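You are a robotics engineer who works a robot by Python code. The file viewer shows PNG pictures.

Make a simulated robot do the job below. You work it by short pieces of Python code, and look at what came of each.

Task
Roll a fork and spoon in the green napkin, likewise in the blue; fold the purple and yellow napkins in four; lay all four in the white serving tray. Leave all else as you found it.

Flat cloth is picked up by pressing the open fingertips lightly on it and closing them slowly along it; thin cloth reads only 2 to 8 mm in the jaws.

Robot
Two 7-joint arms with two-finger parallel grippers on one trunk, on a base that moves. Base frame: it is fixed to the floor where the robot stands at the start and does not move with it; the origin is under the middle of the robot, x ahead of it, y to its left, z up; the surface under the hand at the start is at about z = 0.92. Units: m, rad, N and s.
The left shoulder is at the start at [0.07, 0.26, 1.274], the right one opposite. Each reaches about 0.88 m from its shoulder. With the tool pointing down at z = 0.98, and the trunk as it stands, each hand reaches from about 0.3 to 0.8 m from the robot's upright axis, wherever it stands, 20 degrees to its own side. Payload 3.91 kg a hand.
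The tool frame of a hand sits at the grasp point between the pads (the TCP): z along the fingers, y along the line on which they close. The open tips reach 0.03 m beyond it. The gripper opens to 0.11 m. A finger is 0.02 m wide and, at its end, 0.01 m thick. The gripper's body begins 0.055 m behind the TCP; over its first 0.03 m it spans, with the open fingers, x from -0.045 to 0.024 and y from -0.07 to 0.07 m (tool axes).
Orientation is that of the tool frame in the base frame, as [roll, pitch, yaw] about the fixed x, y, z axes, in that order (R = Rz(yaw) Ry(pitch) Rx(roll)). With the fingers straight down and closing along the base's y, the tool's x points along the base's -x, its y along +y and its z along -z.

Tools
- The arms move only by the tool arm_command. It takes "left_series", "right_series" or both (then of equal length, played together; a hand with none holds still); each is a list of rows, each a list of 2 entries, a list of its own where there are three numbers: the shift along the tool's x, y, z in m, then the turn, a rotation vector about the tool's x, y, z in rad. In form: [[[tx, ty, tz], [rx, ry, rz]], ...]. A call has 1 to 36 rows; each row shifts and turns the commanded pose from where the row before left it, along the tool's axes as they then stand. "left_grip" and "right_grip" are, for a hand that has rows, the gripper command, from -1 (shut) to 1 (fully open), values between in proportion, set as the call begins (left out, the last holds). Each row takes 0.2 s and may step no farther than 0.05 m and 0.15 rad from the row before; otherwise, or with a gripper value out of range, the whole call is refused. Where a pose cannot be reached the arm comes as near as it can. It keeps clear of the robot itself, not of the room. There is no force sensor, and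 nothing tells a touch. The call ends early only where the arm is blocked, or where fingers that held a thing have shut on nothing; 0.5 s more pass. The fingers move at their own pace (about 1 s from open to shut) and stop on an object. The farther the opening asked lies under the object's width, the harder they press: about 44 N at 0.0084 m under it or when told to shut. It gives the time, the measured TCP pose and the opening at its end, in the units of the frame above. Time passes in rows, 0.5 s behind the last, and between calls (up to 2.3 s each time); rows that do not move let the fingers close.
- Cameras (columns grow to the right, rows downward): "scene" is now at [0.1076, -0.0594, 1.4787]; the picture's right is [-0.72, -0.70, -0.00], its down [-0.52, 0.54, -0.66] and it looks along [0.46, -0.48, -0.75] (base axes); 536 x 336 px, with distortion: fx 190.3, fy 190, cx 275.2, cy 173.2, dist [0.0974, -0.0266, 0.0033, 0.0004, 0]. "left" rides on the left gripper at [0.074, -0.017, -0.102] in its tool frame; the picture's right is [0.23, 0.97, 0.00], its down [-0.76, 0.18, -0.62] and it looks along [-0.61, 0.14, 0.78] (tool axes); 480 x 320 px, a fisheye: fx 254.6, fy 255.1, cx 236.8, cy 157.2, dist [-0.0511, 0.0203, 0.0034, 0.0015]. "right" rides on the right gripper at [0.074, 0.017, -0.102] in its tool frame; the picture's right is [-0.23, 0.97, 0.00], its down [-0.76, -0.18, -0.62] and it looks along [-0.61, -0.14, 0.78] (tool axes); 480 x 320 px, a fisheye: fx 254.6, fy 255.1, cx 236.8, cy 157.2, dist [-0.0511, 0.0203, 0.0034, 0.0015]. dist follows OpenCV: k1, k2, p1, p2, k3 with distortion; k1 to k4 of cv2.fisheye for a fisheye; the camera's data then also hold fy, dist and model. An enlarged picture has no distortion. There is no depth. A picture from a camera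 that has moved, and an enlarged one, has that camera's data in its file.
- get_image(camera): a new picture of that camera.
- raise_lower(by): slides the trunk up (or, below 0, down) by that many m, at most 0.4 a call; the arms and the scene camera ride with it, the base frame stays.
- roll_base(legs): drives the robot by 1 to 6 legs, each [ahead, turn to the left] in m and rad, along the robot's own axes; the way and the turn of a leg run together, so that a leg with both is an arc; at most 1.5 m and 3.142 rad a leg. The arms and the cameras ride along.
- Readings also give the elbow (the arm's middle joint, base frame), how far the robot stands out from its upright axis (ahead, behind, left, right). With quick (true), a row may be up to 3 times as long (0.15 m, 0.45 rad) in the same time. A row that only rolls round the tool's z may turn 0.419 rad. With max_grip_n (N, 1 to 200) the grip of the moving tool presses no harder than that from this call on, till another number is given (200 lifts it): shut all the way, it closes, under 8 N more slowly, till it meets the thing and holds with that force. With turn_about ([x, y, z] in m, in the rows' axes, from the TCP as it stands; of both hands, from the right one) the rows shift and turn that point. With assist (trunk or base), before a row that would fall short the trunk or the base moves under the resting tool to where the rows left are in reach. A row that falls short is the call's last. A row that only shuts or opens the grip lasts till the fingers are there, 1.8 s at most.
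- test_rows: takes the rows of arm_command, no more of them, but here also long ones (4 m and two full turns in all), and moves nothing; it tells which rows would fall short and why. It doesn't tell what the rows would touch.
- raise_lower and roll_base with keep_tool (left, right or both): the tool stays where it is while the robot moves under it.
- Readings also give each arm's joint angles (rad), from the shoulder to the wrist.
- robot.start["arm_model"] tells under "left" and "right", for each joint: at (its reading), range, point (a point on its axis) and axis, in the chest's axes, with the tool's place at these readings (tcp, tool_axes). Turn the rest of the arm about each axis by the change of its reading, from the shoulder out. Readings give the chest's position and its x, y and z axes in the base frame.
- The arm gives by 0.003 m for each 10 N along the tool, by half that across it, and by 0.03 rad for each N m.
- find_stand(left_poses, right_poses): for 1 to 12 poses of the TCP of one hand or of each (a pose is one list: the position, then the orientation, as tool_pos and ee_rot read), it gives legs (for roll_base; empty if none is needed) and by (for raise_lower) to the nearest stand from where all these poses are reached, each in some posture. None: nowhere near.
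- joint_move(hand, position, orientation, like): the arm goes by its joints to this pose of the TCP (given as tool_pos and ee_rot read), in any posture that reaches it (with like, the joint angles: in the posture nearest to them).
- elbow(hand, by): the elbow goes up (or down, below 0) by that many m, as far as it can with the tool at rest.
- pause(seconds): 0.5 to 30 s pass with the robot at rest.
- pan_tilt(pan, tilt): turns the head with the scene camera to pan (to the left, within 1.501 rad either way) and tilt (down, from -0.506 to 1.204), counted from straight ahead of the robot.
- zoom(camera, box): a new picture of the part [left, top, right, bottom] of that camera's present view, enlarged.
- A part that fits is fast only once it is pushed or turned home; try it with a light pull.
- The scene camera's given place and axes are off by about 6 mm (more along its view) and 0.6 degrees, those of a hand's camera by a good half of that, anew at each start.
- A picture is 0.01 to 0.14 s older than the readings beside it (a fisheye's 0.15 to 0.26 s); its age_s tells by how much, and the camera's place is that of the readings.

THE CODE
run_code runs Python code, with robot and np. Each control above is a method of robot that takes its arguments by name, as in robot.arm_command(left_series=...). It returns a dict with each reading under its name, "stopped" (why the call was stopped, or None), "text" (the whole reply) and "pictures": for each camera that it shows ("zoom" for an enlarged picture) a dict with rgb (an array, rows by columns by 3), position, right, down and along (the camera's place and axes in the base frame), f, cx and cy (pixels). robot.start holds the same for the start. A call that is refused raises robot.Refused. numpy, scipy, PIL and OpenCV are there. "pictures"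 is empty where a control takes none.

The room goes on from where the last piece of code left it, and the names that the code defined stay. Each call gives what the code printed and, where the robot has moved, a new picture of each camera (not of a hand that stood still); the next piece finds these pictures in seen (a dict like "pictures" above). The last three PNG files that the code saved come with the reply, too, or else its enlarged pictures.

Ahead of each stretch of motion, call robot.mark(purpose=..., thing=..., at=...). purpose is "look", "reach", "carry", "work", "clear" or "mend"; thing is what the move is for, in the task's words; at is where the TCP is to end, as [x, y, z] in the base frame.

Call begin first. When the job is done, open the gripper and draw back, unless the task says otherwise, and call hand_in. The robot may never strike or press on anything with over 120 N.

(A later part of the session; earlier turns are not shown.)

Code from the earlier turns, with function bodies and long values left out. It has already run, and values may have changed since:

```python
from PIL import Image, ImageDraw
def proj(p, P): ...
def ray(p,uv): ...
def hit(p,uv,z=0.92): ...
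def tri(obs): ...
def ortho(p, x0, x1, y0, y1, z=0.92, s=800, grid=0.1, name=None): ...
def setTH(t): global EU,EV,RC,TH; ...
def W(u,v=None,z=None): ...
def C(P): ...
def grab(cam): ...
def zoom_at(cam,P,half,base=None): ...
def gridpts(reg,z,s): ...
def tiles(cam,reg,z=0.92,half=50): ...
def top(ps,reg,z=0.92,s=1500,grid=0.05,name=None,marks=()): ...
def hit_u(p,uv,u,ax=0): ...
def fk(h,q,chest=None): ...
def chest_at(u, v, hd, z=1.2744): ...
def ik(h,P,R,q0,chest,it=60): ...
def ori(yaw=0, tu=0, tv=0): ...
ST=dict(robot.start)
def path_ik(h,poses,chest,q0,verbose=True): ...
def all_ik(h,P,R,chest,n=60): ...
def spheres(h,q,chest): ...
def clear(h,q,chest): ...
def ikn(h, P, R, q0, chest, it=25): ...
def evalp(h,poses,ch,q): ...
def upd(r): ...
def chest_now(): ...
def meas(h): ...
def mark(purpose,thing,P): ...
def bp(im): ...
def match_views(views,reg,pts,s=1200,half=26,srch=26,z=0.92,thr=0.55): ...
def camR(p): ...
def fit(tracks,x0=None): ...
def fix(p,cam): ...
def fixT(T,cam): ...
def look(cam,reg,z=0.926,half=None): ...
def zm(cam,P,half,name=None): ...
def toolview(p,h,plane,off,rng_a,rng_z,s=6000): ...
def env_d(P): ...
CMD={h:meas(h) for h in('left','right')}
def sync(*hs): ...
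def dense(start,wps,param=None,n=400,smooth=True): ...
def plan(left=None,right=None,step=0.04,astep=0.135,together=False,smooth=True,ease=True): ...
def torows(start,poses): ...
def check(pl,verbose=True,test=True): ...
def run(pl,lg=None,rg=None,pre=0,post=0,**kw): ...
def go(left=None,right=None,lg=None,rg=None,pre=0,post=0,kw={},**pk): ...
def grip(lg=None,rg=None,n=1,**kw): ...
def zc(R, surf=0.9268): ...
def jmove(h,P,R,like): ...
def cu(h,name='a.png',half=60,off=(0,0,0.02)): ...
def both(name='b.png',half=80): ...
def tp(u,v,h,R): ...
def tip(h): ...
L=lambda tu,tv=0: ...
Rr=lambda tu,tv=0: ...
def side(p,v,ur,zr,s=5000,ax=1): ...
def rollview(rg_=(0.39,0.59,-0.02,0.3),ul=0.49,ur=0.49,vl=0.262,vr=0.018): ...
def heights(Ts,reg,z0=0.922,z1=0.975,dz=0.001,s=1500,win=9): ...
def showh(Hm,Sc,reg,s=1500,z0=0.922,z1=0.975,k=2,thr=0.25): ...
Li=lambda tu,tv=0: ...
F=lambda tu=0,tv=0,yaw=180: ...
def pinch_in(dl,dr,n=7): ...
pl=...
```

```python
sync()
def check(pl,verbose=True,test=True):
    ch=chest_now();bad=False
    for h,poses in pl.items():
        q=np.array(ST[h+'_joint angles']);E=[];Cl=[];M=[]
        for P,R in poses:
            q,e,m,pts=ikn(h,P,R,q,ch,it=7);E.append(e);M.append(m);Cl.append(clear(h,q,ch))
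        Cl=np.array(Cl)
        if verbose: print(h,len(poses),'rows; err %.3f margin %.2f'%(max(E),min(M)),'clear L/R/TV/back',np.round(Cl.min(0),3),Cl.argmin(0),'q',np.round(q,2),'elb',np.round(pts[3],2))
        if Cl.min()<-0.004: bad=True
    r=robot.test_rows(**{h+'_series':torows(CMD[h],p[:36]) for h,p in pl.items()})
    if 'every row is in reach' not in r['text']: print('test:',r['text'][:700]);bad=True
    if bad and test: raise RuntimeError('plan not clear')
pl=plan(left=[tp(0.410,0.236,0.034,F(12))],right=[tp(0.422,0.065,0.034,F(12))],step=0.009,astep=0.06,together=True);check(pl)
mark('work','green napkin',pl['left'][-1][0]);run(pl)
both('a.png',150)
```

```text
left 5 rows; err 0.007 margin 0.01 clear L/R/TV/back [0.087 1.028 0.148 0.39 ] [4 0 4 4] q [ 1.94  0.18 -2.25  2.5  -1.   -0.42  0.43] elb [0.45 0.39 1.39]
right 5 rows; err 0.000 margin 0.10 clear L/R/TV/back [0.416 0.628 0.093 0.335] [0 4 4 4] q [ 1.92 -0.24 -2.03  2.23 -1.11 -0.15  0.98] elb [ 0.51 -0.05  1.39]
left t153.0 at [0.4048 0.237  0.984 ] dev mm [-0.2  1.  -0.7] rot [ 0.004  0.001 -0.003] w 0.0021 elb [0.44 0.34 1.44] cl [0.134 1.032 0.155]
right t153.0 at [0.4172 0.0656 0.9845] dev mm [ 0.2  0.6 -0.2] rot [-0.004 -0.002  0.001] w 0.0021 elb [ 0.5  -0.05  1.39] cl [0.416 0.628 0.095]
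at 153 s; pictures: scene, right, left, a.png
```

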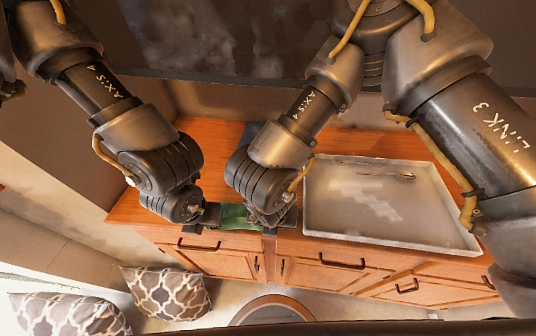

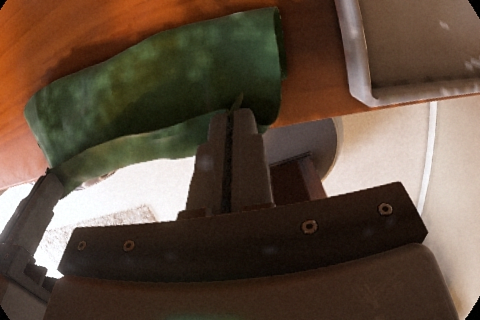

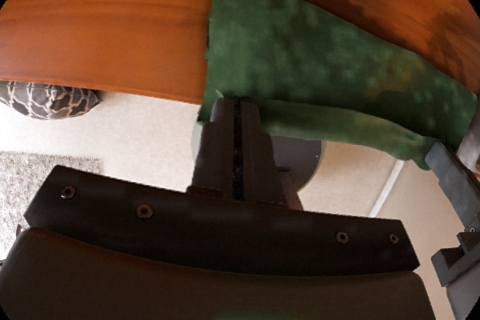

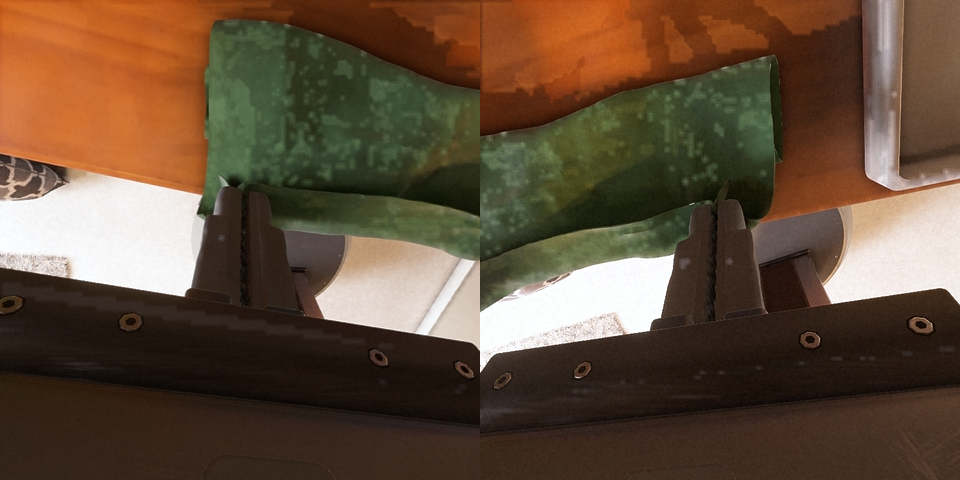

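```python
mark('reach','green roll',tp(0.47,0.215,0.06,L(0))[0])
go(left=[tp(0.409,0.236,0.036,F(10))],right=[tp(0.421,0.065,0.036,F(10))],lg=0.02,rg=0.02,ease=False,post=1,kw=dict(max_grip_n=20))
pl=plan(left=[tp(0.415,0.237,0.058,F(6,0,190)),tp(0.46,0.235,0.07,L(0,-4))],right=[tp(0.425,0.062,0.058,F(6,0,170)),tp(0.47,0.05,0.07,Rr(0,4))],step=0.02,astep=0.147,together=True);check(pl)
run(pl,lg=0.06,rg=0.06)
r2=(0.38,0.54,0.0,0.29)
Image.fromarray(np.vstack([top(look(c,r2,half=30 if c=='scene' else 70),r2,z=0.935,s=3000,grid=0.02) for c in('scene','left','right')])).save('b.png')
Image.fromarray(np.hstack([zm('left',(0.455,0.25,0.94),75)['rgb'],zm('right',(0.465,0.035,0.94),75)['rgb']])).save('a.png')
```

```text
left t154.3 at [0.4049 0.2376 0.9861] dev mm [ 0.   1.6 -0.7] rot [-0.     0.002 -0.003] w 0.0201 elb [0.44 0.36 1.43] cl [0.117 1.033 0.157]
right t154.3 at [0.4175 0.0655 0.9866] dev mm [ 0.6  0.5 -0.2] rot [-0.006  0.001  0.   ] w 0.0201 elb [ 0.51 -0.06  1.39] cl [0.415 0.629 0.091]
left 12 rows; err 0.000 margin 0.03 clear L/R/TV/back [0.016 1.03  0.16  0.386] [11  2  0 11] q [ 1.96  0.39 -2.09  2.23 -1.    0.07  1.61] elb [0.42 0.46 1.4 ]
right 12 rows; err 0.000 margin 0.21 clear L/R/TV/back [0.417 0.613 0.06  0.302] [ 0 11 11 11] q [ 1.94  0.07 -1.99  2.12 -0.99  0.08  2.16] elb [ 0.54 -0.17  1.4 ]
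left t157.3 at [0.4598 0.2377 1.0204] dev mm [-0.2  1.  -0.7] rot [ 0.004 -0.     0.004] w 0.0601 elb [0.42 0.45 1.42] cl [0.029 1.063 0.163]
right t157.3 at [0.4697 0.0483 1.0212] dev mm [-0.3 -0.   0.1] rot [-0.004 -0.004  0.   ] w 0.0601 elb [ 0.54 -0.17  1.38] cl [0.463 0.611 0.055]
at 157 s; pictures: scene, right, left, b.png, a.png
```

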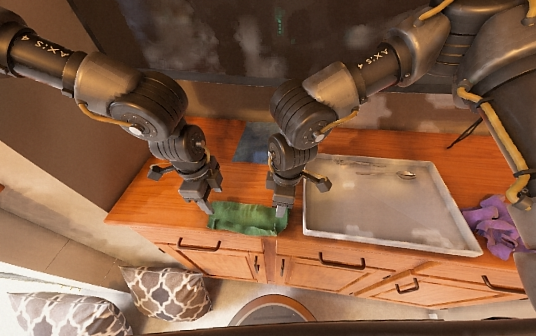

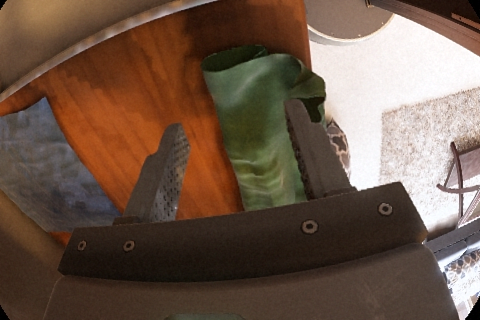

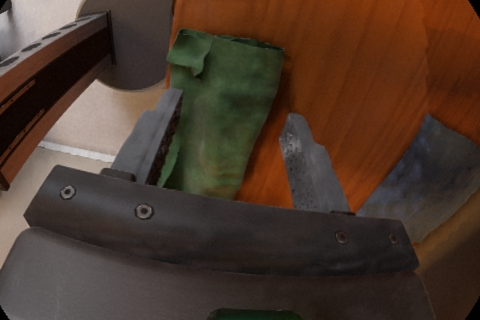

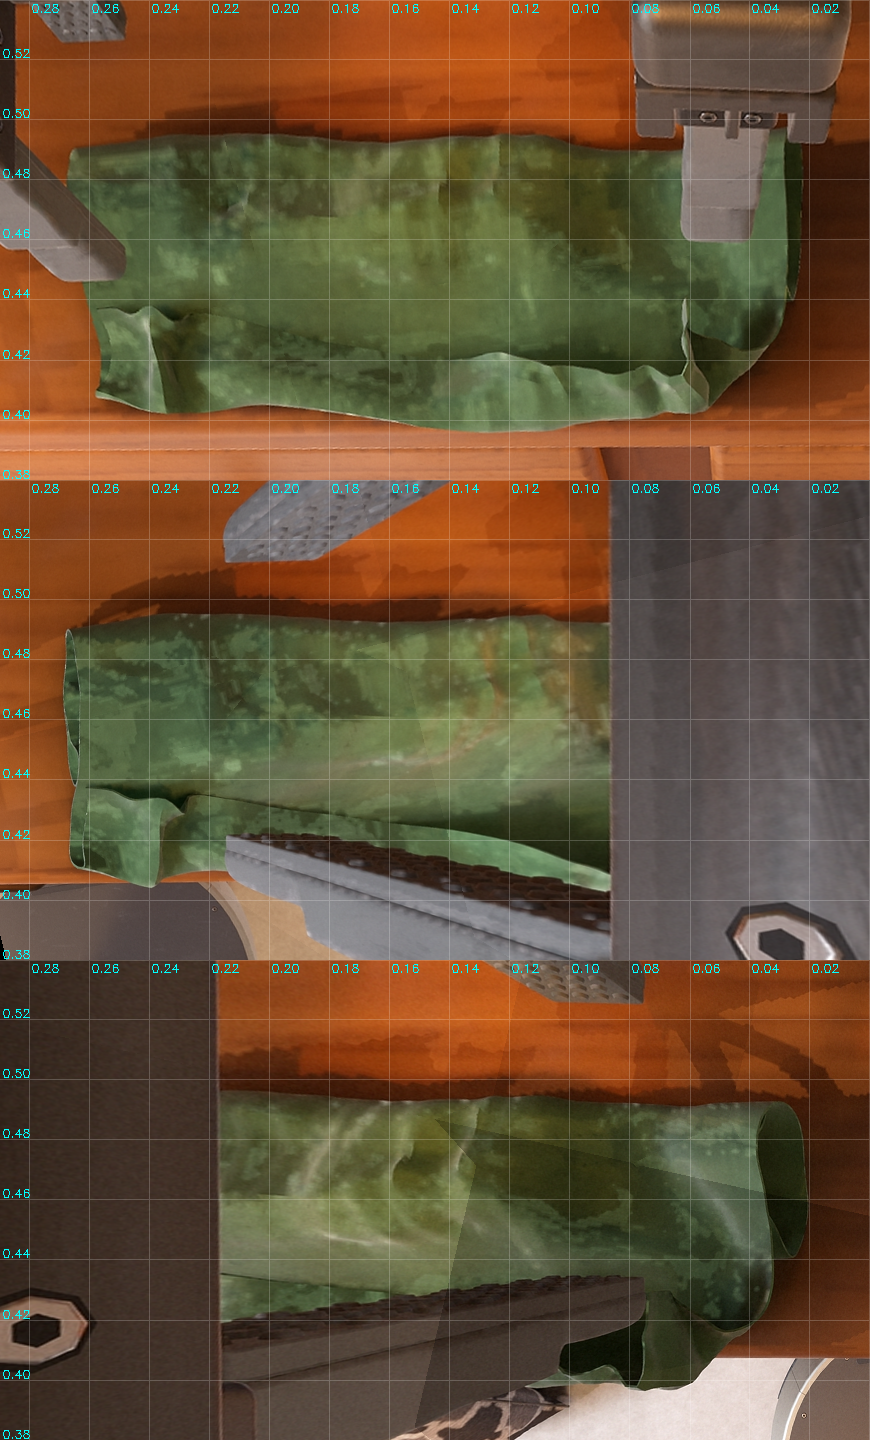

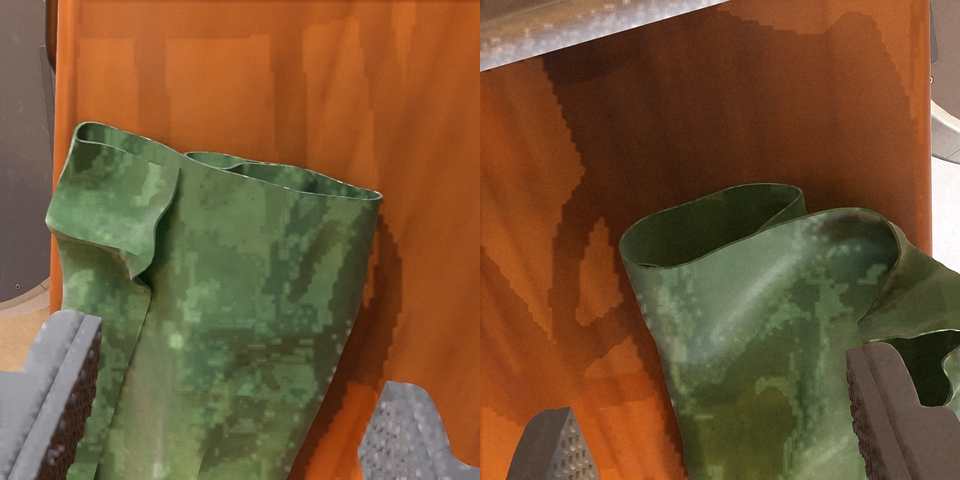

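```python
RL=L(0,-5);RR_=Rr(0,5)
pl=plan(left=[tp(0.470,0.212,0.04,RL),tp(0.470,0.211,0.0022,RL)],right=[tp(0.470,0.074,0.04,RR_),tp(0.470,0.075,0.0012,RR_)],step=0.016,together=True);check(pl)
mark('reach','green roll',pl['left'][-1][0]);run(pl,lg=0.056,rg=0.056)
both('a.png',120)
```

```text
left 6 rows; err 0.000 margin 0.30 clear L/R/TV/back [0.03  1.042 0.15  0.376] [0 5 5 3] q [ 1.78  0.32 -2.11  2.11 -0.97 -0.06  1.56] elb [0.45 0.44 1.33]
right 6 rows; err 0.000 margin 0.40 clear L/R/TV/back [0.443 0.614 0.048 0.29 ] [5 0 5 5] q [ 1.76  0.   -2.04  2.   -1.   -0.06  2.1 ] elb [ 0.55 -0.14  1.33]
left t158.9 at [0.4701 0.2148 0.9532] dev mm [ 0.1  1.7 -0.1] rot [ 0.    -0.001 -0.002] w 0.0561 elb [0.45 0.43 1.35] cl [0.044 1.043 0.15 ]
right t158.9 at [0.4693 0.0727 0.952 ] dev mm [-0.7 -0.2 -0.3] rot [-0.008 -0.002 -0.001] w 0.0561 elb [ 0.55 -0.14  1.33] cl [0.441 0.622 0.048]
at 159 s; pictures: scene, right, left, a.png
```

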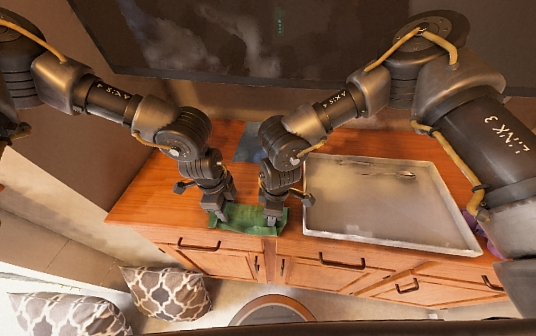

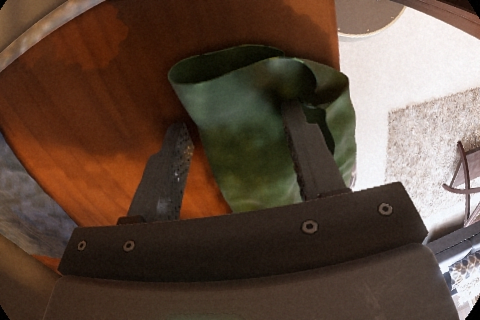

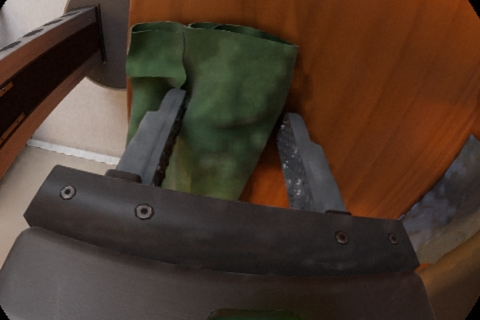

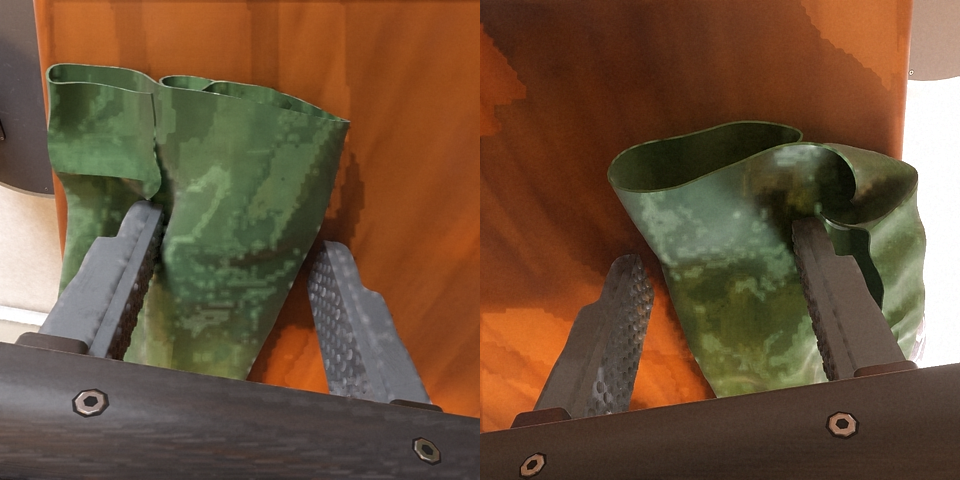

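```python
grip(lg=0.02,rg=0.016,max_grip_n=7,n=4)
both('a.png',120)
```

```text
STOPPED stopped in row 2 (right hand): the held thing left the tool; the commanded pose is now the measured one
time_s: 163.0
left_tool_pos: [0.5168, 0.0037, 0.9531]
left_ee_rot: [3.138, 0.087, 1.147]
left_width: 0.0191
left_joint angles: [1.817, 0.298, -2.175, 2.115, -0.909, -0.058, 1.564]
left_elbow: [0.587, 0.211, 1.347]
right_tool_pos: [0.4589, -0.1254, 0.9539]
right_ee_rot: [-3.138, 0.087, -1.993]
right_width: 0.0156
right_joint angles: [1.751, 0.007, -2.021, 2.0, -1.016, -0.063, 2.103]
right_elbow: [0.447, -0.354, 1.328]
left joints allow a turn about the tool's z of: [4.538, -1.396]
right joints allow a turn about the tool's z of: [0.873, -5.236]
trunk travel left (down, up): [-0.784, 0.156]
robot x, y, heading: [0.0773, -0.0108, -0.264]
stands out: [0.52, 0.28, 0.42, 0.33]
chest position: [0.0793, -0.0103, 1.2738]
chest axes: [[0.965, -0.2624, 0.0], [0.2624, 0.965, 0.0], [0.0, 0.0, 1.0]]
head pan, tilt: [-0.051, 0.901]
stopped in row 2 (right hand): the held thing left the tool; the commanded pose is now the measured one
Traceback (most recent call last):
  File "code76", line 2, in <module>
    grip(lg=0.02,rg=0.016,max_grip_n=7,n=4)
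    ~~~~^^^^^^^^^^^^^^^^^^^^^^^^^^^^^^^^^^^
  File "code17", line 76, in grip
    def grip(lg=None,rg=None,n=1,**kw): return run({h:[] for h,g in(('left',lg),('right',rg)) if g is not None},lg,rg,0,n,**kw)
                                               ~~~^^^^^^^^^^^^^^^^^^^^^^^^^^^^^^^^^^^^^^^^^^^^^^^^^^^^^^^^^^^^^^^^^^^^^^^^^^^^^
  File "code17", line 71, in run
    print(r['text']);sync(*pl.keys());raise RuntimeError('stopped: '+str(r['stopped']))
                                      ^^^^^^^^^^^^^^^^^^^^^^^^^^^^^^^^^^^^^^^^^^^^^^^^^
RuntimeError: stopped: stopped in row 2 (right hand): the held thing left the tool; the commanded pose is now the measured one
at 163 s; pictures: scene, right, left
```

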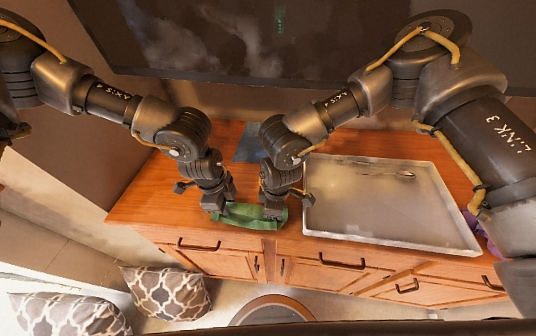

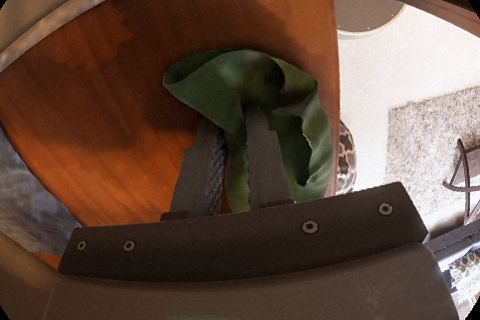

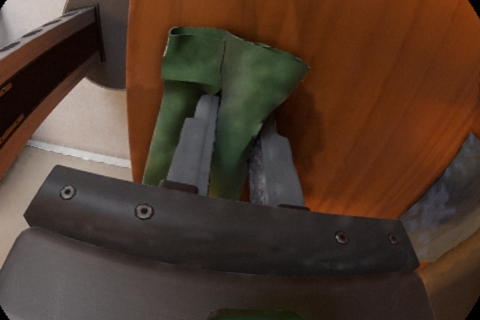

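```python
CMD['left']=(meas('left')[0],RL);CMD['right']=(meas('right')[0],RR_);sync()
grip(lg=0,rg=0,max_grip_n=7,n=2)
both('a.png',120);zm('scene',(0.46,0.14,0.94),55,'b.png')
```

```text
left t163.8 at [0.4701 0.2142 0.9537] dev mm [-0.1 -0.2  0.6] rot [ 0.     0.    -0.004] w 0.0186 elb [0.45 0.43 1.35] cl [0.044 1.043 0.15 ]
right t163.8 at [0.4702 0.0733 0.9549] dev mm [0.1 0.4 1. ] rot [ 0.004 -0.002  0.003] w 0.0126 elb [ 0.55 -0.14  1.33] cl [0.443 0.621 0.048]
at 164 s; pictures: scene, right, a.png, b.png
```

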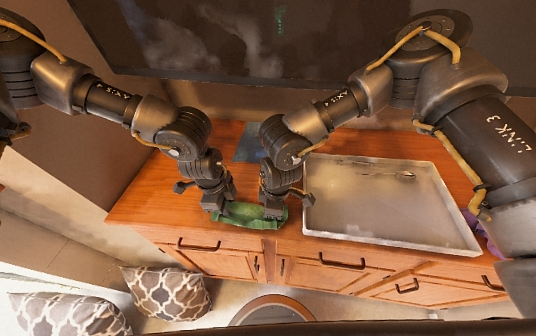

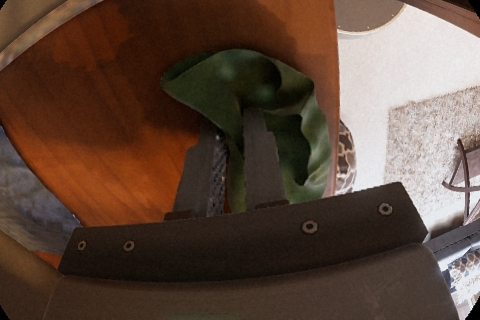

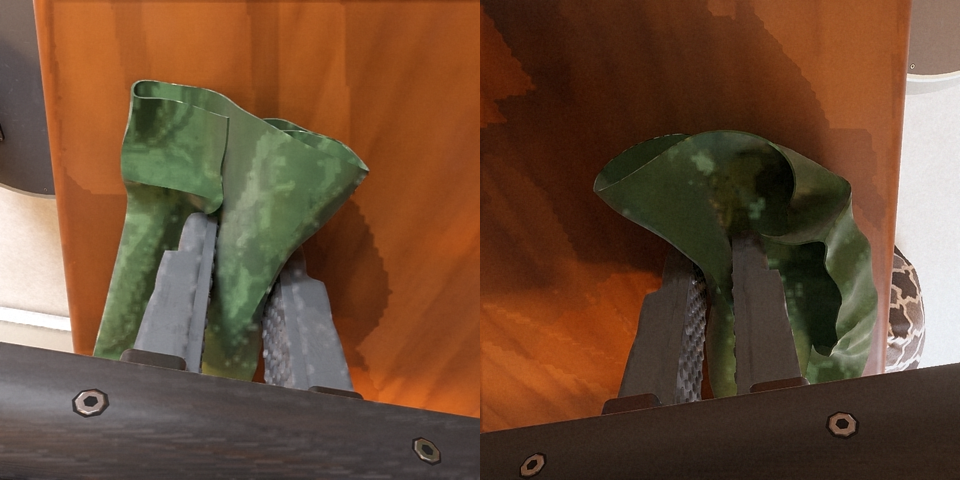

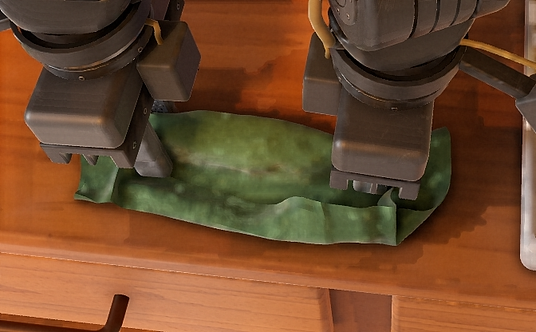

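```python
def rigid(du=0,dv=0,dz=0,rot=None,about=None,base=None):
    out={}
    for h in('left','right'):
        P,R=(base or CMD)[h]
        if rot is not None: P=about+rot@(P-about);R=rot@R
        out[h]=(P+[du,dv,dz],R)
    return out
def go2(seq,**k):
    pl=plan(left=[s['left'] for s in seq],right=[s['right'] for s in seq],together=True,**k);check(pl);return pl
B0=dict(CMD)
pl=go2([rigid(0.005,0,0.03),rigid(0.06,0,0.075)],step=0.014)
mark('work','green roll',pl['left'][-1][0]);run(pl)
both('a.png',130);zm('scene',(0.52,0.14,0.98),60,'b.png')
```

```text
left 9 rows; err 0.000 margin 0.39 clear L/R/TV/back [0.034 1.043 0.092 0.316] [3 8 8 8] q [ 1.93  0.31 -2.06  1.94 -1.02  0.2   1.45] elb [0.44 0.43 1.39]
right 9 rows; err 0.000 margin 0.41 clear L/R/TV/back [0.443 0.613 0.049 0.291] [2 8 0 0] q [ 1.92  0.07 -2.    1.88 -1.    0.18  1.96] elb [ 0.54 -0.17  1.39]
STOPPED stopped in row 9 (left hand): the held thing left the tool; the commanded pose is now the measured one
time_s: 166.2
left_tool_pos: [0.5718, -0.0209, 1.0284]
left_ee_rot: [3.142, 0.085, 1.143]
left_width: 0.0053
left_joint angles: [1.965, 0.293, -2.117, 1.946, -0.956, 0.213, 1.457]
left_elbow: [0.573, 0.212, 1.401]
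right_tool_pos: [0.5137, -0.1499, 1.0283]
right_ee_rot: [-3.14, 0.089, -1.99]
right_width: 0.0093
right_joint angles: [1.894, 0.082, -1.96, 1.88, -1.047, 0.166, 1.948]
right_elbow: [0.429, -0.378, 1.384]
left joints allow a turn about the tool's z of: [4.538, -1.571]
right joints allow a turn about the tool's z of: [1.047, -5.061]
trunk travel left (down, up): [-0.784, 0.156]
robot x, y, heading: [0.0773, -0.0108, -0.264]
stands out: [0.54, 0.28, 0.42, 0.34]
chest position: [0.0793, -0.0103, 1.2744]
chest axes: [[0.965, -0.2624, -0.0001], [0.2624, 0.965, 0.0], [0.0001, 0.0, 1.0]]
head pan, tilt: [-0.051, 0.901]
stopped in row 9 (left hand): the held thing left the tool; the commanded pose is now the measured one
Traceback (most recent call last):
  File "code78", line 13, in <module>
    mark('work','green roll',pl['left'][-1][0]);run(pl)
                                                ~~~^^^^
  File "code17", line 71, in run
    print(r['text']);sync(*pl.keys());raise RuntimeError('stopped: '+str(r['stopped']))
                                      ^^^^^^^^^^^^^^^^^^^^^^^^^^^^^^^^^^^^^^^^^^^^^^^^^
RuntimeError: stopped: stopped in row 9 (left hand): the held thing left the tool; the commanded pose is now the measured one
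at 166 s; pictures: scene, right, left
```

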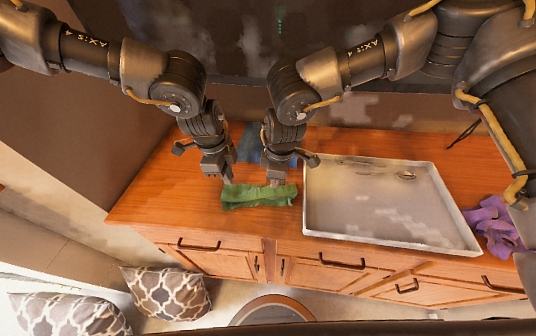

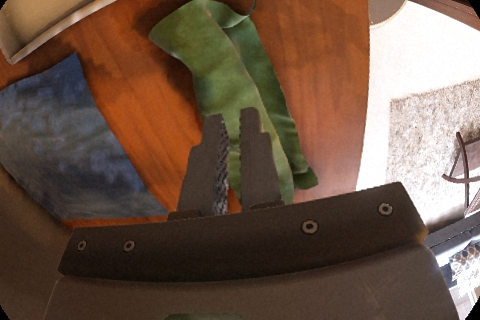

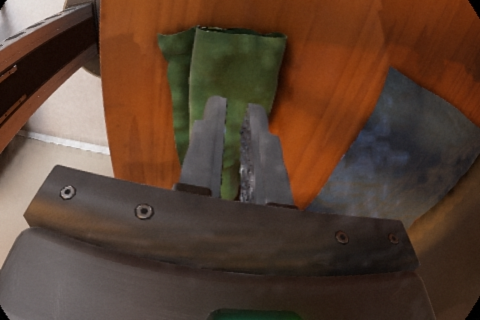

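```python
r2=(0.42,0.60,-0.02,0.29)
Image.fromarray(np.vstack([top(look(c,r2,half=30 if c=='scene' else 60),r2,z=0.935,s=2800,grid=0.02) for c in('scene','left','right')])).save('b.png')
Image.fromarray(np.hstack([zm('left',(0.51,0.24,0.94),60)['rgb'],zm('right',(0.52,0.03,0.94),60)['rgb']])).save('a.png')
print(ST['left_width'],ST['right_width'])
```

```text
0.0053 0.0093
at 166 s; pictures: b.png, a.png
```

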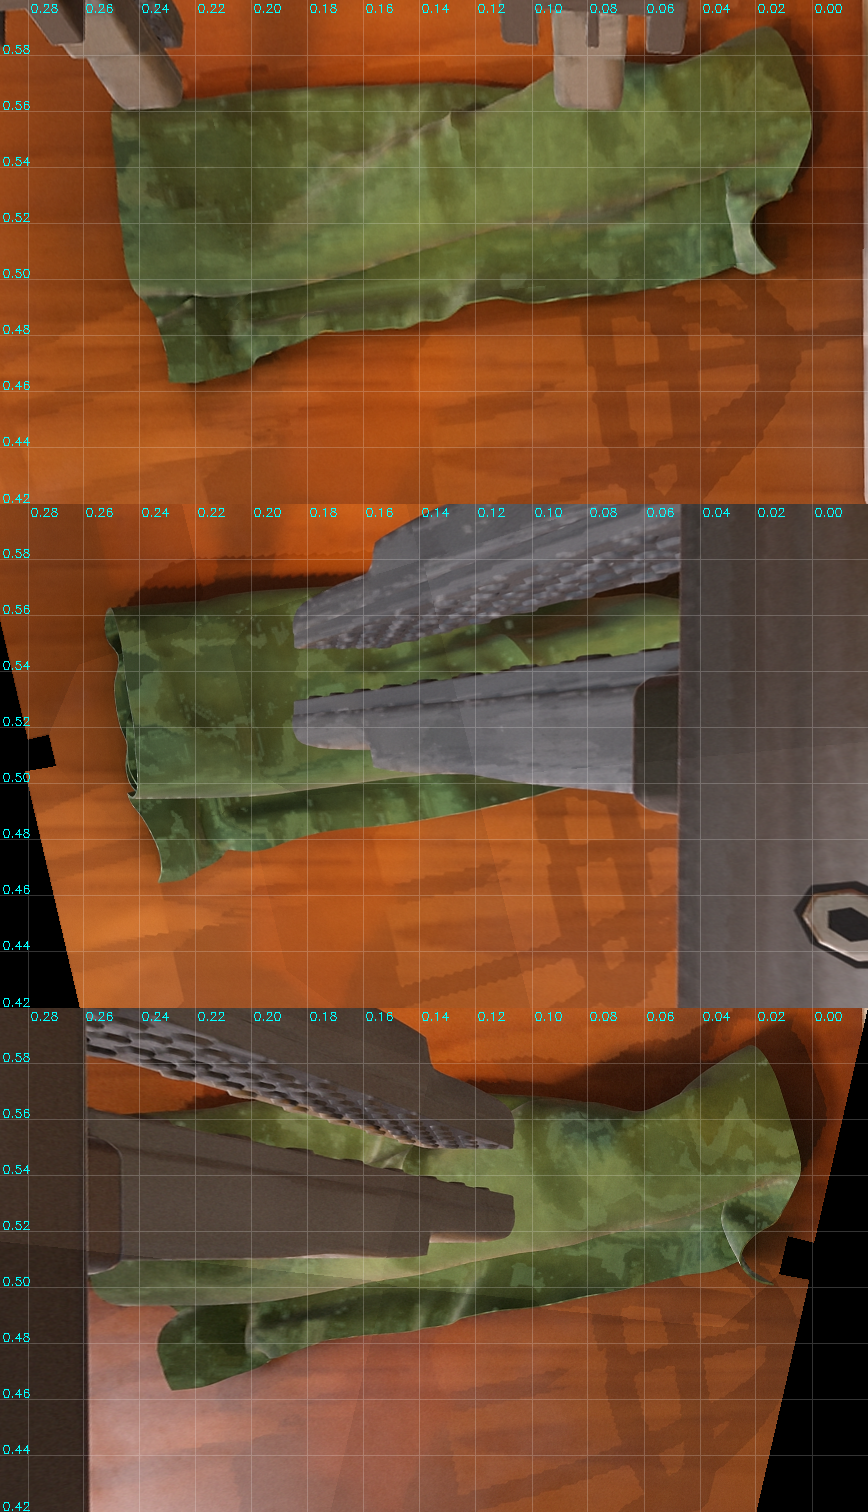

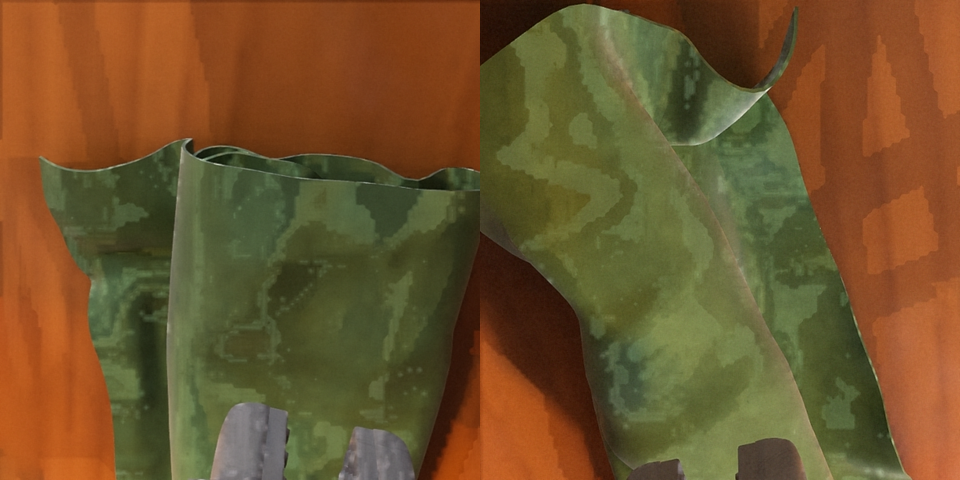

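```python
sync()
RL=ori(264,0,-5);RR_=ori(84,0,5)
pl=plan(left=[tp(0.541,0.199,0.04,RL),tp(0.541,0.200,-0.0016,RL)],right=[tp(0.563,0.066,0.04,RR_),tp(0.563,0.066,-0.002,RR_)],step=0.016,together=True);check(pl)
mark('mend','green roll',pl['left'][-1][0]);run(pl,lg=0.1,rg=0.1,pre=3,max_grip_n=30)
both('a.png',140)
```

```text
left 7 rows; err 0.000 margin 0.46 clear L/R/TV/back [0.051 1.027 0.085 0.306] [0 3 2 3] q [ 1.75  0.25 -2.1   1.82 -0.98  0.07  1.28] elb [0.46 0.42 1.33]
right 7 rows; err 0.000 margin 0.43 clear L/R/TV/back [0.445 0.609 0.042 0.282] [0 2 6 3] q [ 1.74  0.08 -2.06  1.72 -0.99  0.08  1.89] elb [ 0.56 -0.17  1.32]
left t169.7 at [0.5411 0.2018 0.9517] dev mm [ 0.1 -0.3  2.2] rot [0.004 0.008 0.005] w 0.0995 elb [0.46 0.4  1.34] cl [0.073 1.028 0.091]
right t169.7 at [0.5622 0.0639 0.9508] dev mm [-0.8  0.   1.7] rot [-0.001  0.002  0.003] w 0.1 elb [ 0.56 -0.17  1.32] cl [0.449 0.611 0.043]
at 170 s; pictures: scene, right, left, a.png
```

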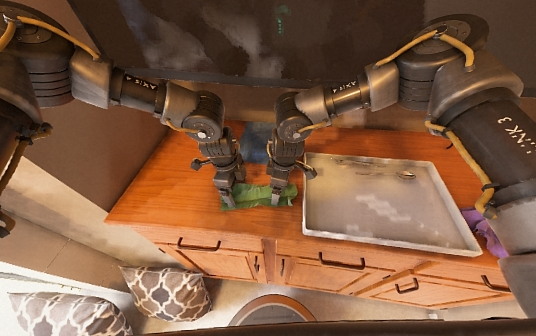

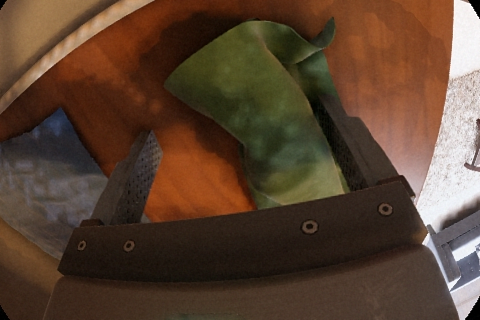

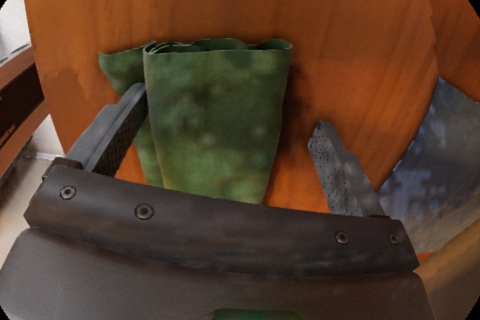

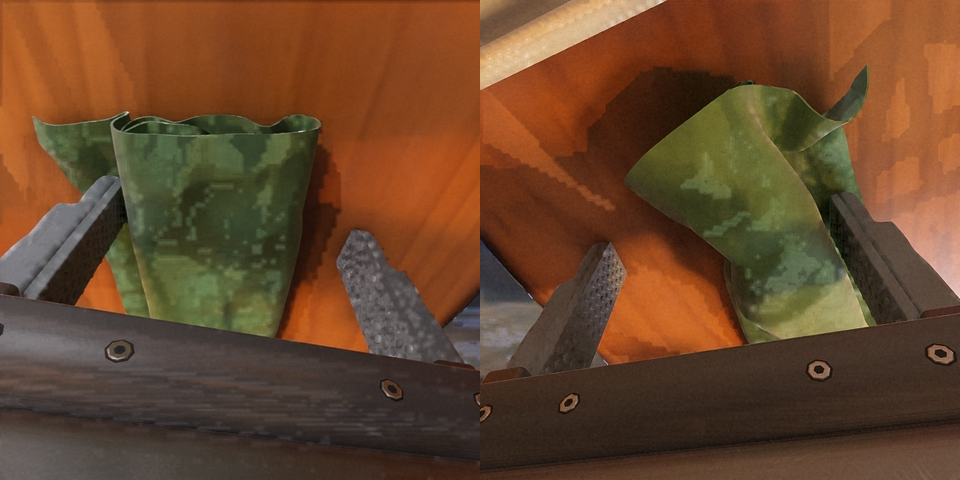

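```python
RL=L(0,-5);RR_=Rr(0,5)
pl=plan(left=[tp(0.513,0.201,-0.0016,RL)],right=[tp(0.520,0.066,-0.0025,RR_)],step=0.007,together=True);check(pl)
mark('work','green roll',pl['left'][-1][0]);run(pl)
r2=(0.42,0.60,-0.02,0.29)
Image.fromarray(np.vstack([top(look(c,r2,half=30 if c=='scene' else 90),r2,z=0.935,s=2800,grid=0.02) for c in('scene','left','right')])).save('b.png')
both('a.png',140)
```

```text
left 8 rows; err 0.000 margin 0.41 clear L/R/TV/back [0.05  1.029 0.093 0.308] [7 0 0 0] q [ 1.74  0.29 -2.07  1.93 -1.01  0.01  1.45] elb [0.46 0.43 1.32]
right 8 rows; err 0.000 margin 0.45 clear L/R/TV/back [0.45  0.61  0.042 0.284] [0 1 1 1] q [ 1.73  0.07 -2.03  1.86 -1.01 -0.    1.91] elb [ 0.56 -0.17  1.32]
left t171.7 at [0.5134 0.2027 0.9515] dev mm [ 0.4 -0.4  2. ] rot [0.003 0.004 0.004] w 0.0995 elb [0.46 0.41 1.34] cl [0.062 1.03  0.114]
right t171.7 at [0.5204 0.0639 0.9512] dev mm [ 0.4 -0.1  2.6] rot [-0.     0.004 -0.003] w 0.0999 elb [ 0.56 -0.16  1.32] cl [0.451 0.613 0.043]
at 172 s; pictures: scene, right, left, b.png, a.png
```

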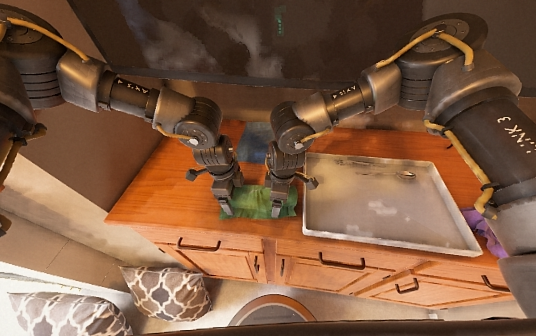

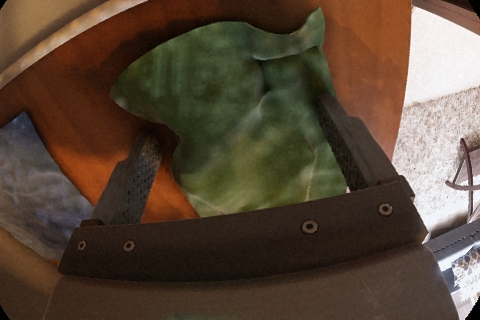

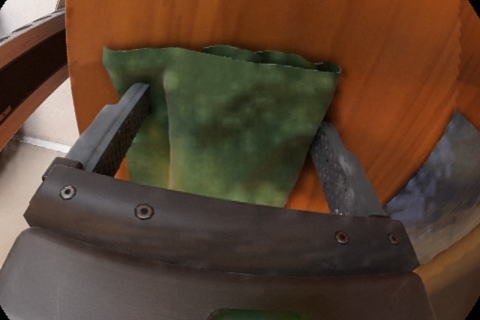

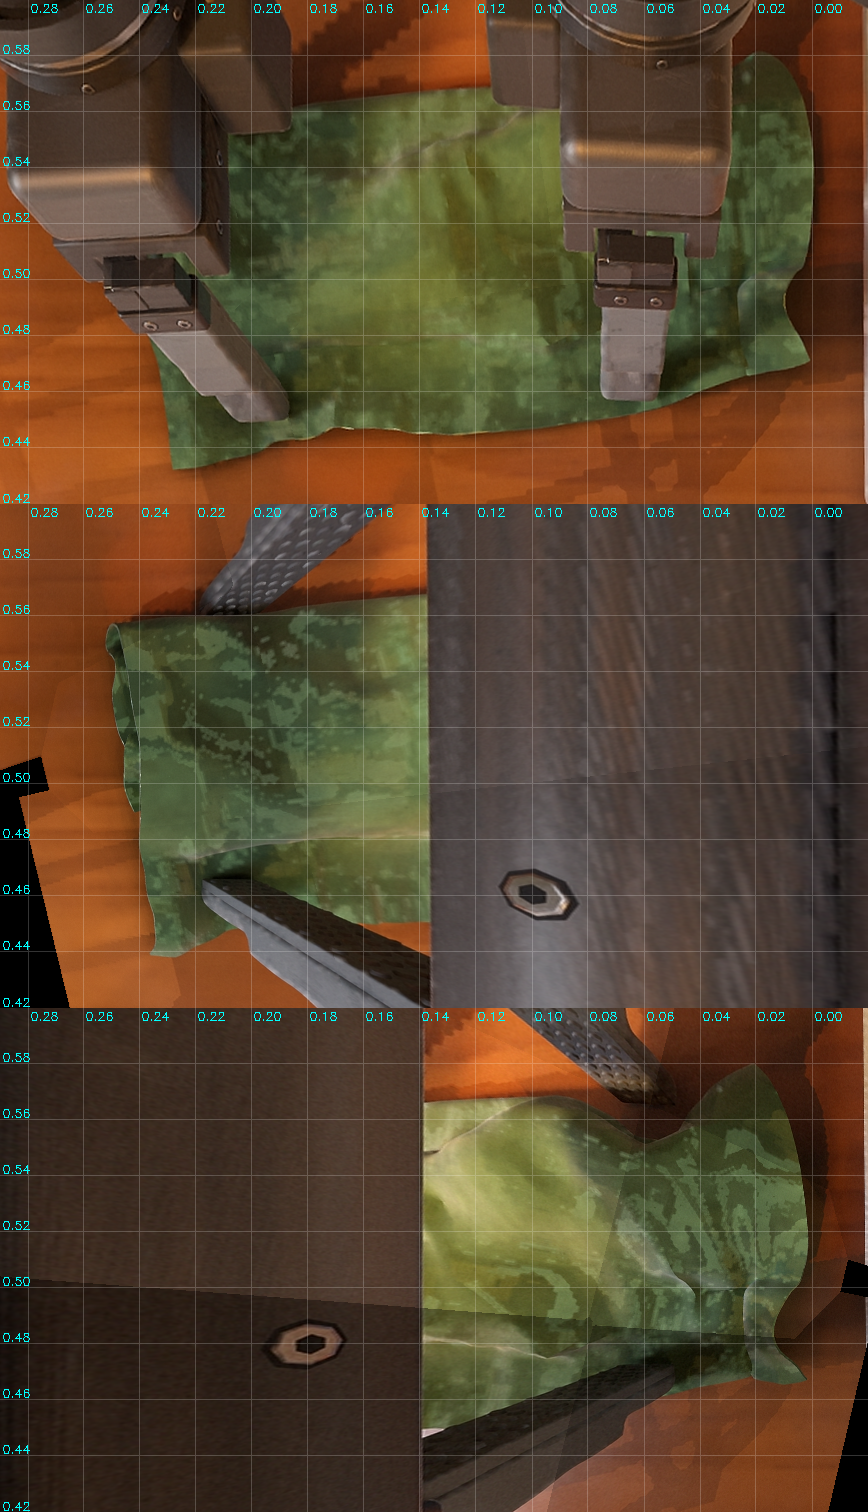

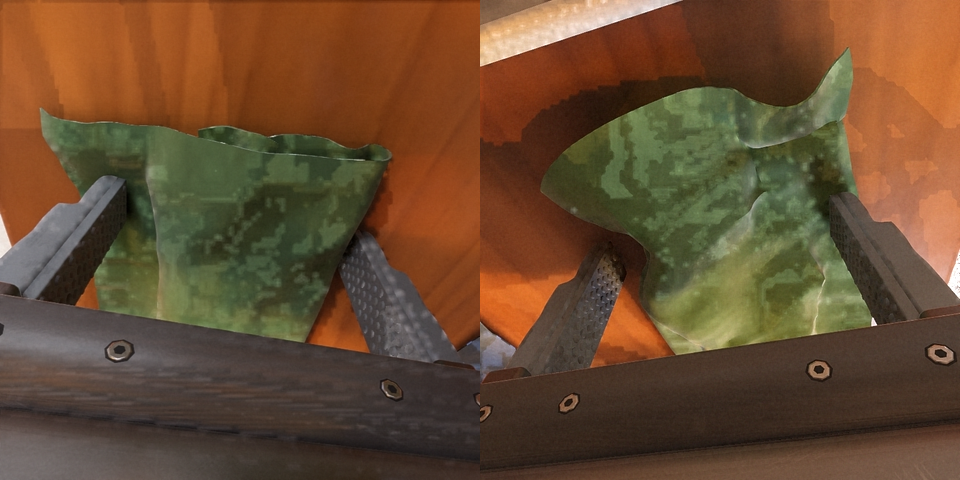

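```python
ph=9;hh=0.0565*np.sin(np.radians(ph))
pl=plan(left=[tp(0.512,0.201,hh-0.0018,L(ph,-5)),tp(0.483,0.201,hh-0.0018,L(ph,-5))],right=[tp(0.519,0.066,hh-0.0027,Rr(ph,5)),tp(0.503,0.066,hh-0.0027,Rr(ph,5))],step=0.007,astep=0.06,together=True,smooth=False);check(pl)
mark('work','green roll',pl['left'][-1][0]);run(pl)
r2=(0.40,0.58,-0.02,0.29)
Image.fromarray(np.vstack([top(look(c,r2,half=30 if c=='scene' else 90),r2,z=0.935,s=2800,grid=0.02) for c in('scene','left','right')])).save('b.png')
```

```text
left 8 rows; err 0.000 margin 0.34 clear L/R/TV/back [0.045 1.032 0.12  0.336] [7 3 0 0] q [ 1.77  0.3  -2.08  2.18 -1.02 -0.25  1.64] elb [0.45 0.43 1.33]
right 8 rows; err 0.000 margin 0.40 clear L/R/TV/back [0.452 0.614 0.044 0.286] [7 0 0 0] q [ 1.78  0.   -2.05  2.02 -1.06 -0.19  2.12] elb [ 0.55 -0.14  1.34]
left t173.8 at [0.4797 0.2025 0.9603] dev mm [ 0.5 -0.5  2.4] rot [ 0.001  0.007 -0.001] w 0.0994 elb [0.45 0.42 1.35] cl [0.056 1.031 0.147]
right t173.8 at [0.4993 0.0643 0.9597] dev mm [0.  0.4 2.7] rot [0.006 0.008 0.002] w 0.0997 elb [ 0.55 -0.14  1.34] cl [0.452 0.621 0.05 ]
at 174 s; pictures: scene, right, left, b.png
```

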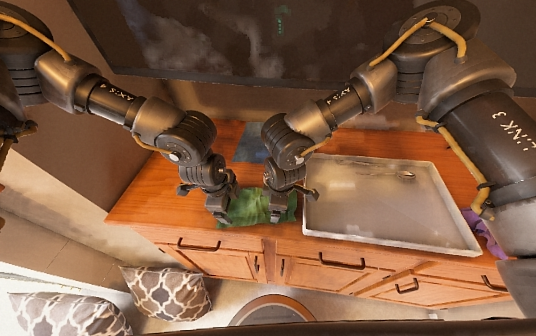

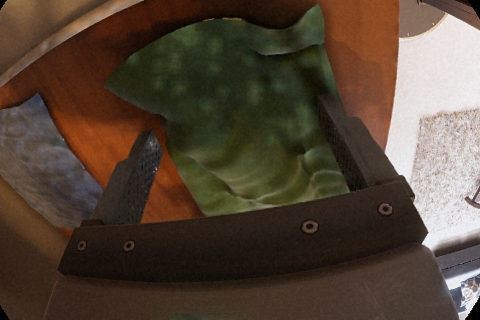

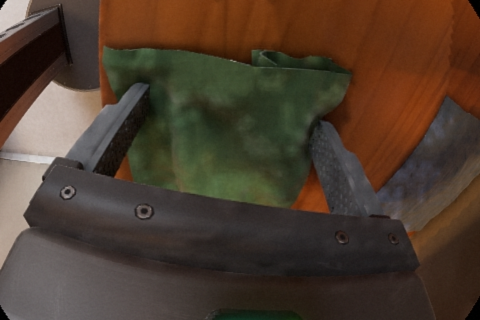

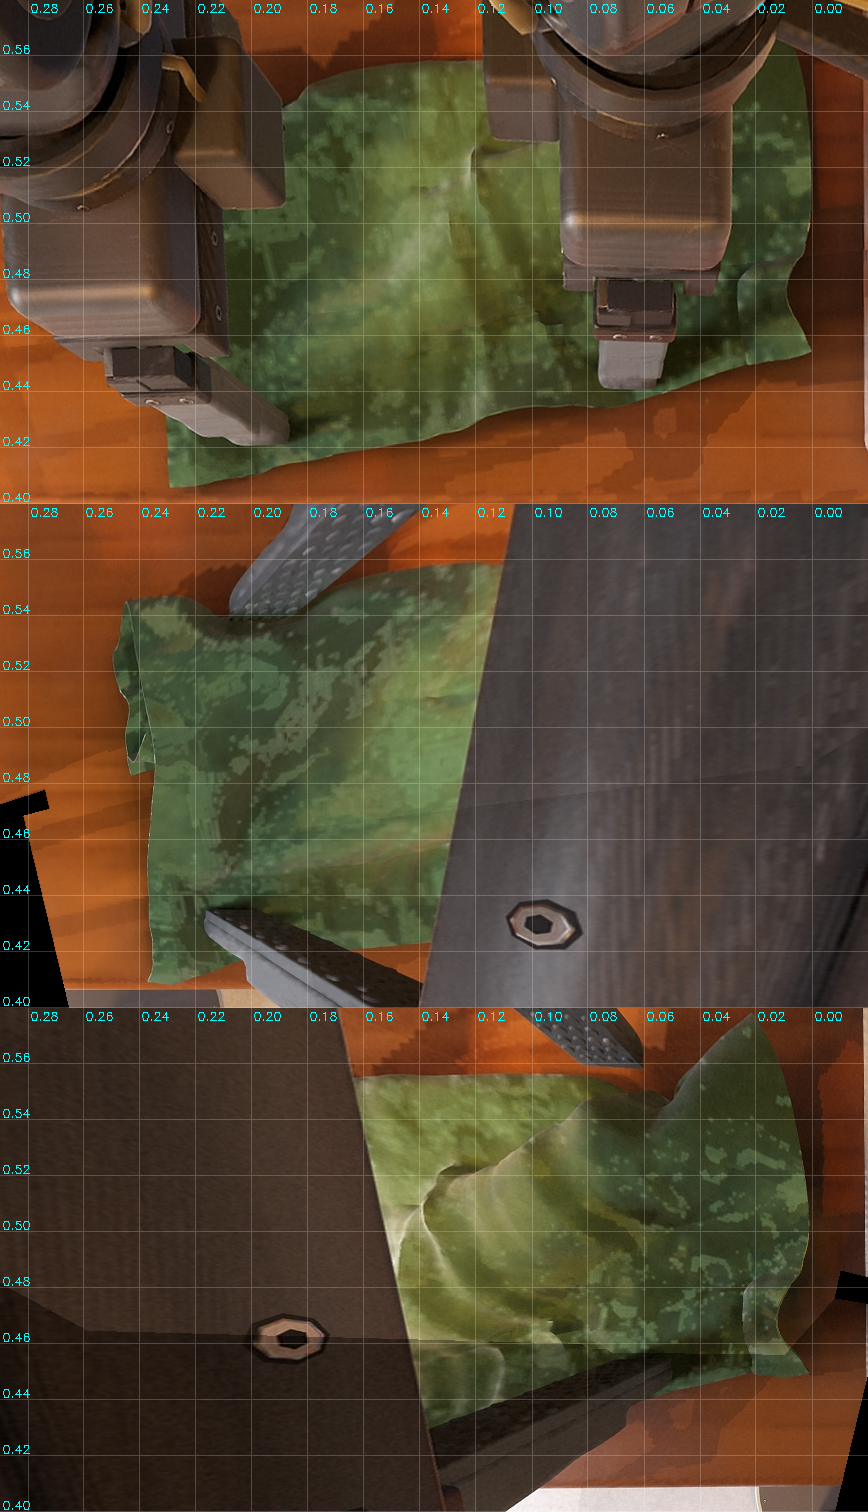

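```python
RL=ori(274,0,-5);RR_=ori(94,0,5)
pl=plan(left=[tp(0.485,0.200,0.024,L(7,-5)),tp(0.511,0.196,0.022,RL),tp(0.513,0.195,0.0028,RL)],right=[tp(0.505,0.066,0.024,Rr(7,5)),tp(0.523,0.064,0.022,RR_),tp(0.525,0.063,0.0022,RR_)],step=0.012,together=True);check(pl)
mark('reach','green roll',pl['left'][-1][0]);run(pl,lg=0.084,rg=0.088)
both('a.png',130)
try: grip(lg=0,rg=0,max_grip_n=28,n=4)
except RuntimeError as e: print(e)
both('b.png',130);zm('scene',(0.50,0.13,0.95),55,'c.png')
```

```text
left 7 rows; err 0.000 margin 0.33 clear L/R/TV/back [0.049 1.025 0.114 0.332] [1 6 6 6] q [ 1.76  0.27 -2.08  1.93 -0.99  0.02  1.54] elb [0.46 0.42 1.33]
right 7 rows; err 0.000 margin 0.41 clear L/R/TV/back [0.452 0.611 0.043 0.285] [0 4 6 6] q [ 1.75  0.08 -2.05  1.86 -0.99  0.02  1.84] elb [ 0.56 -0.17  1.33]
left t175.7 at [0.513  0.197  0.9543] dev mm [-0.  -0.1  0.4] rot [ 0.002 -0.004  0.   ] w 0.0854 elb [0.46 0.41 1.34] cl [0.064 1.025 0.116]
right t175.7 at [0.5246 0.0607 0.954 ] dev mm [-0.4 -0.2  0.7] rot [-0.    -0.     0.001] w 0.0877 elb [ 0.56 -0.17  1.33] cl [0.454 0.611 0.042]
left t179.9 at [0.5128 0.196  0.9596] dev mm [-0.2 -1.1  5.7] rot [-0.006  0.014  0.008] w 0.0129 elb [0.46 0.41 1.35] cl [0.064 1.024 0.114]
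right t179.9 at [0.5238 0.0608 0.9544] dev mm [-1.2 -0.1  1.1] rot [ 0.002 -0.    -0.001] w 0.0264 elb [ 0.56 -0.17  1.33] cl [0.454 0.611 0.044]
at 180 s; pictures: scene, right, left, a.png, b.png, c.png
```

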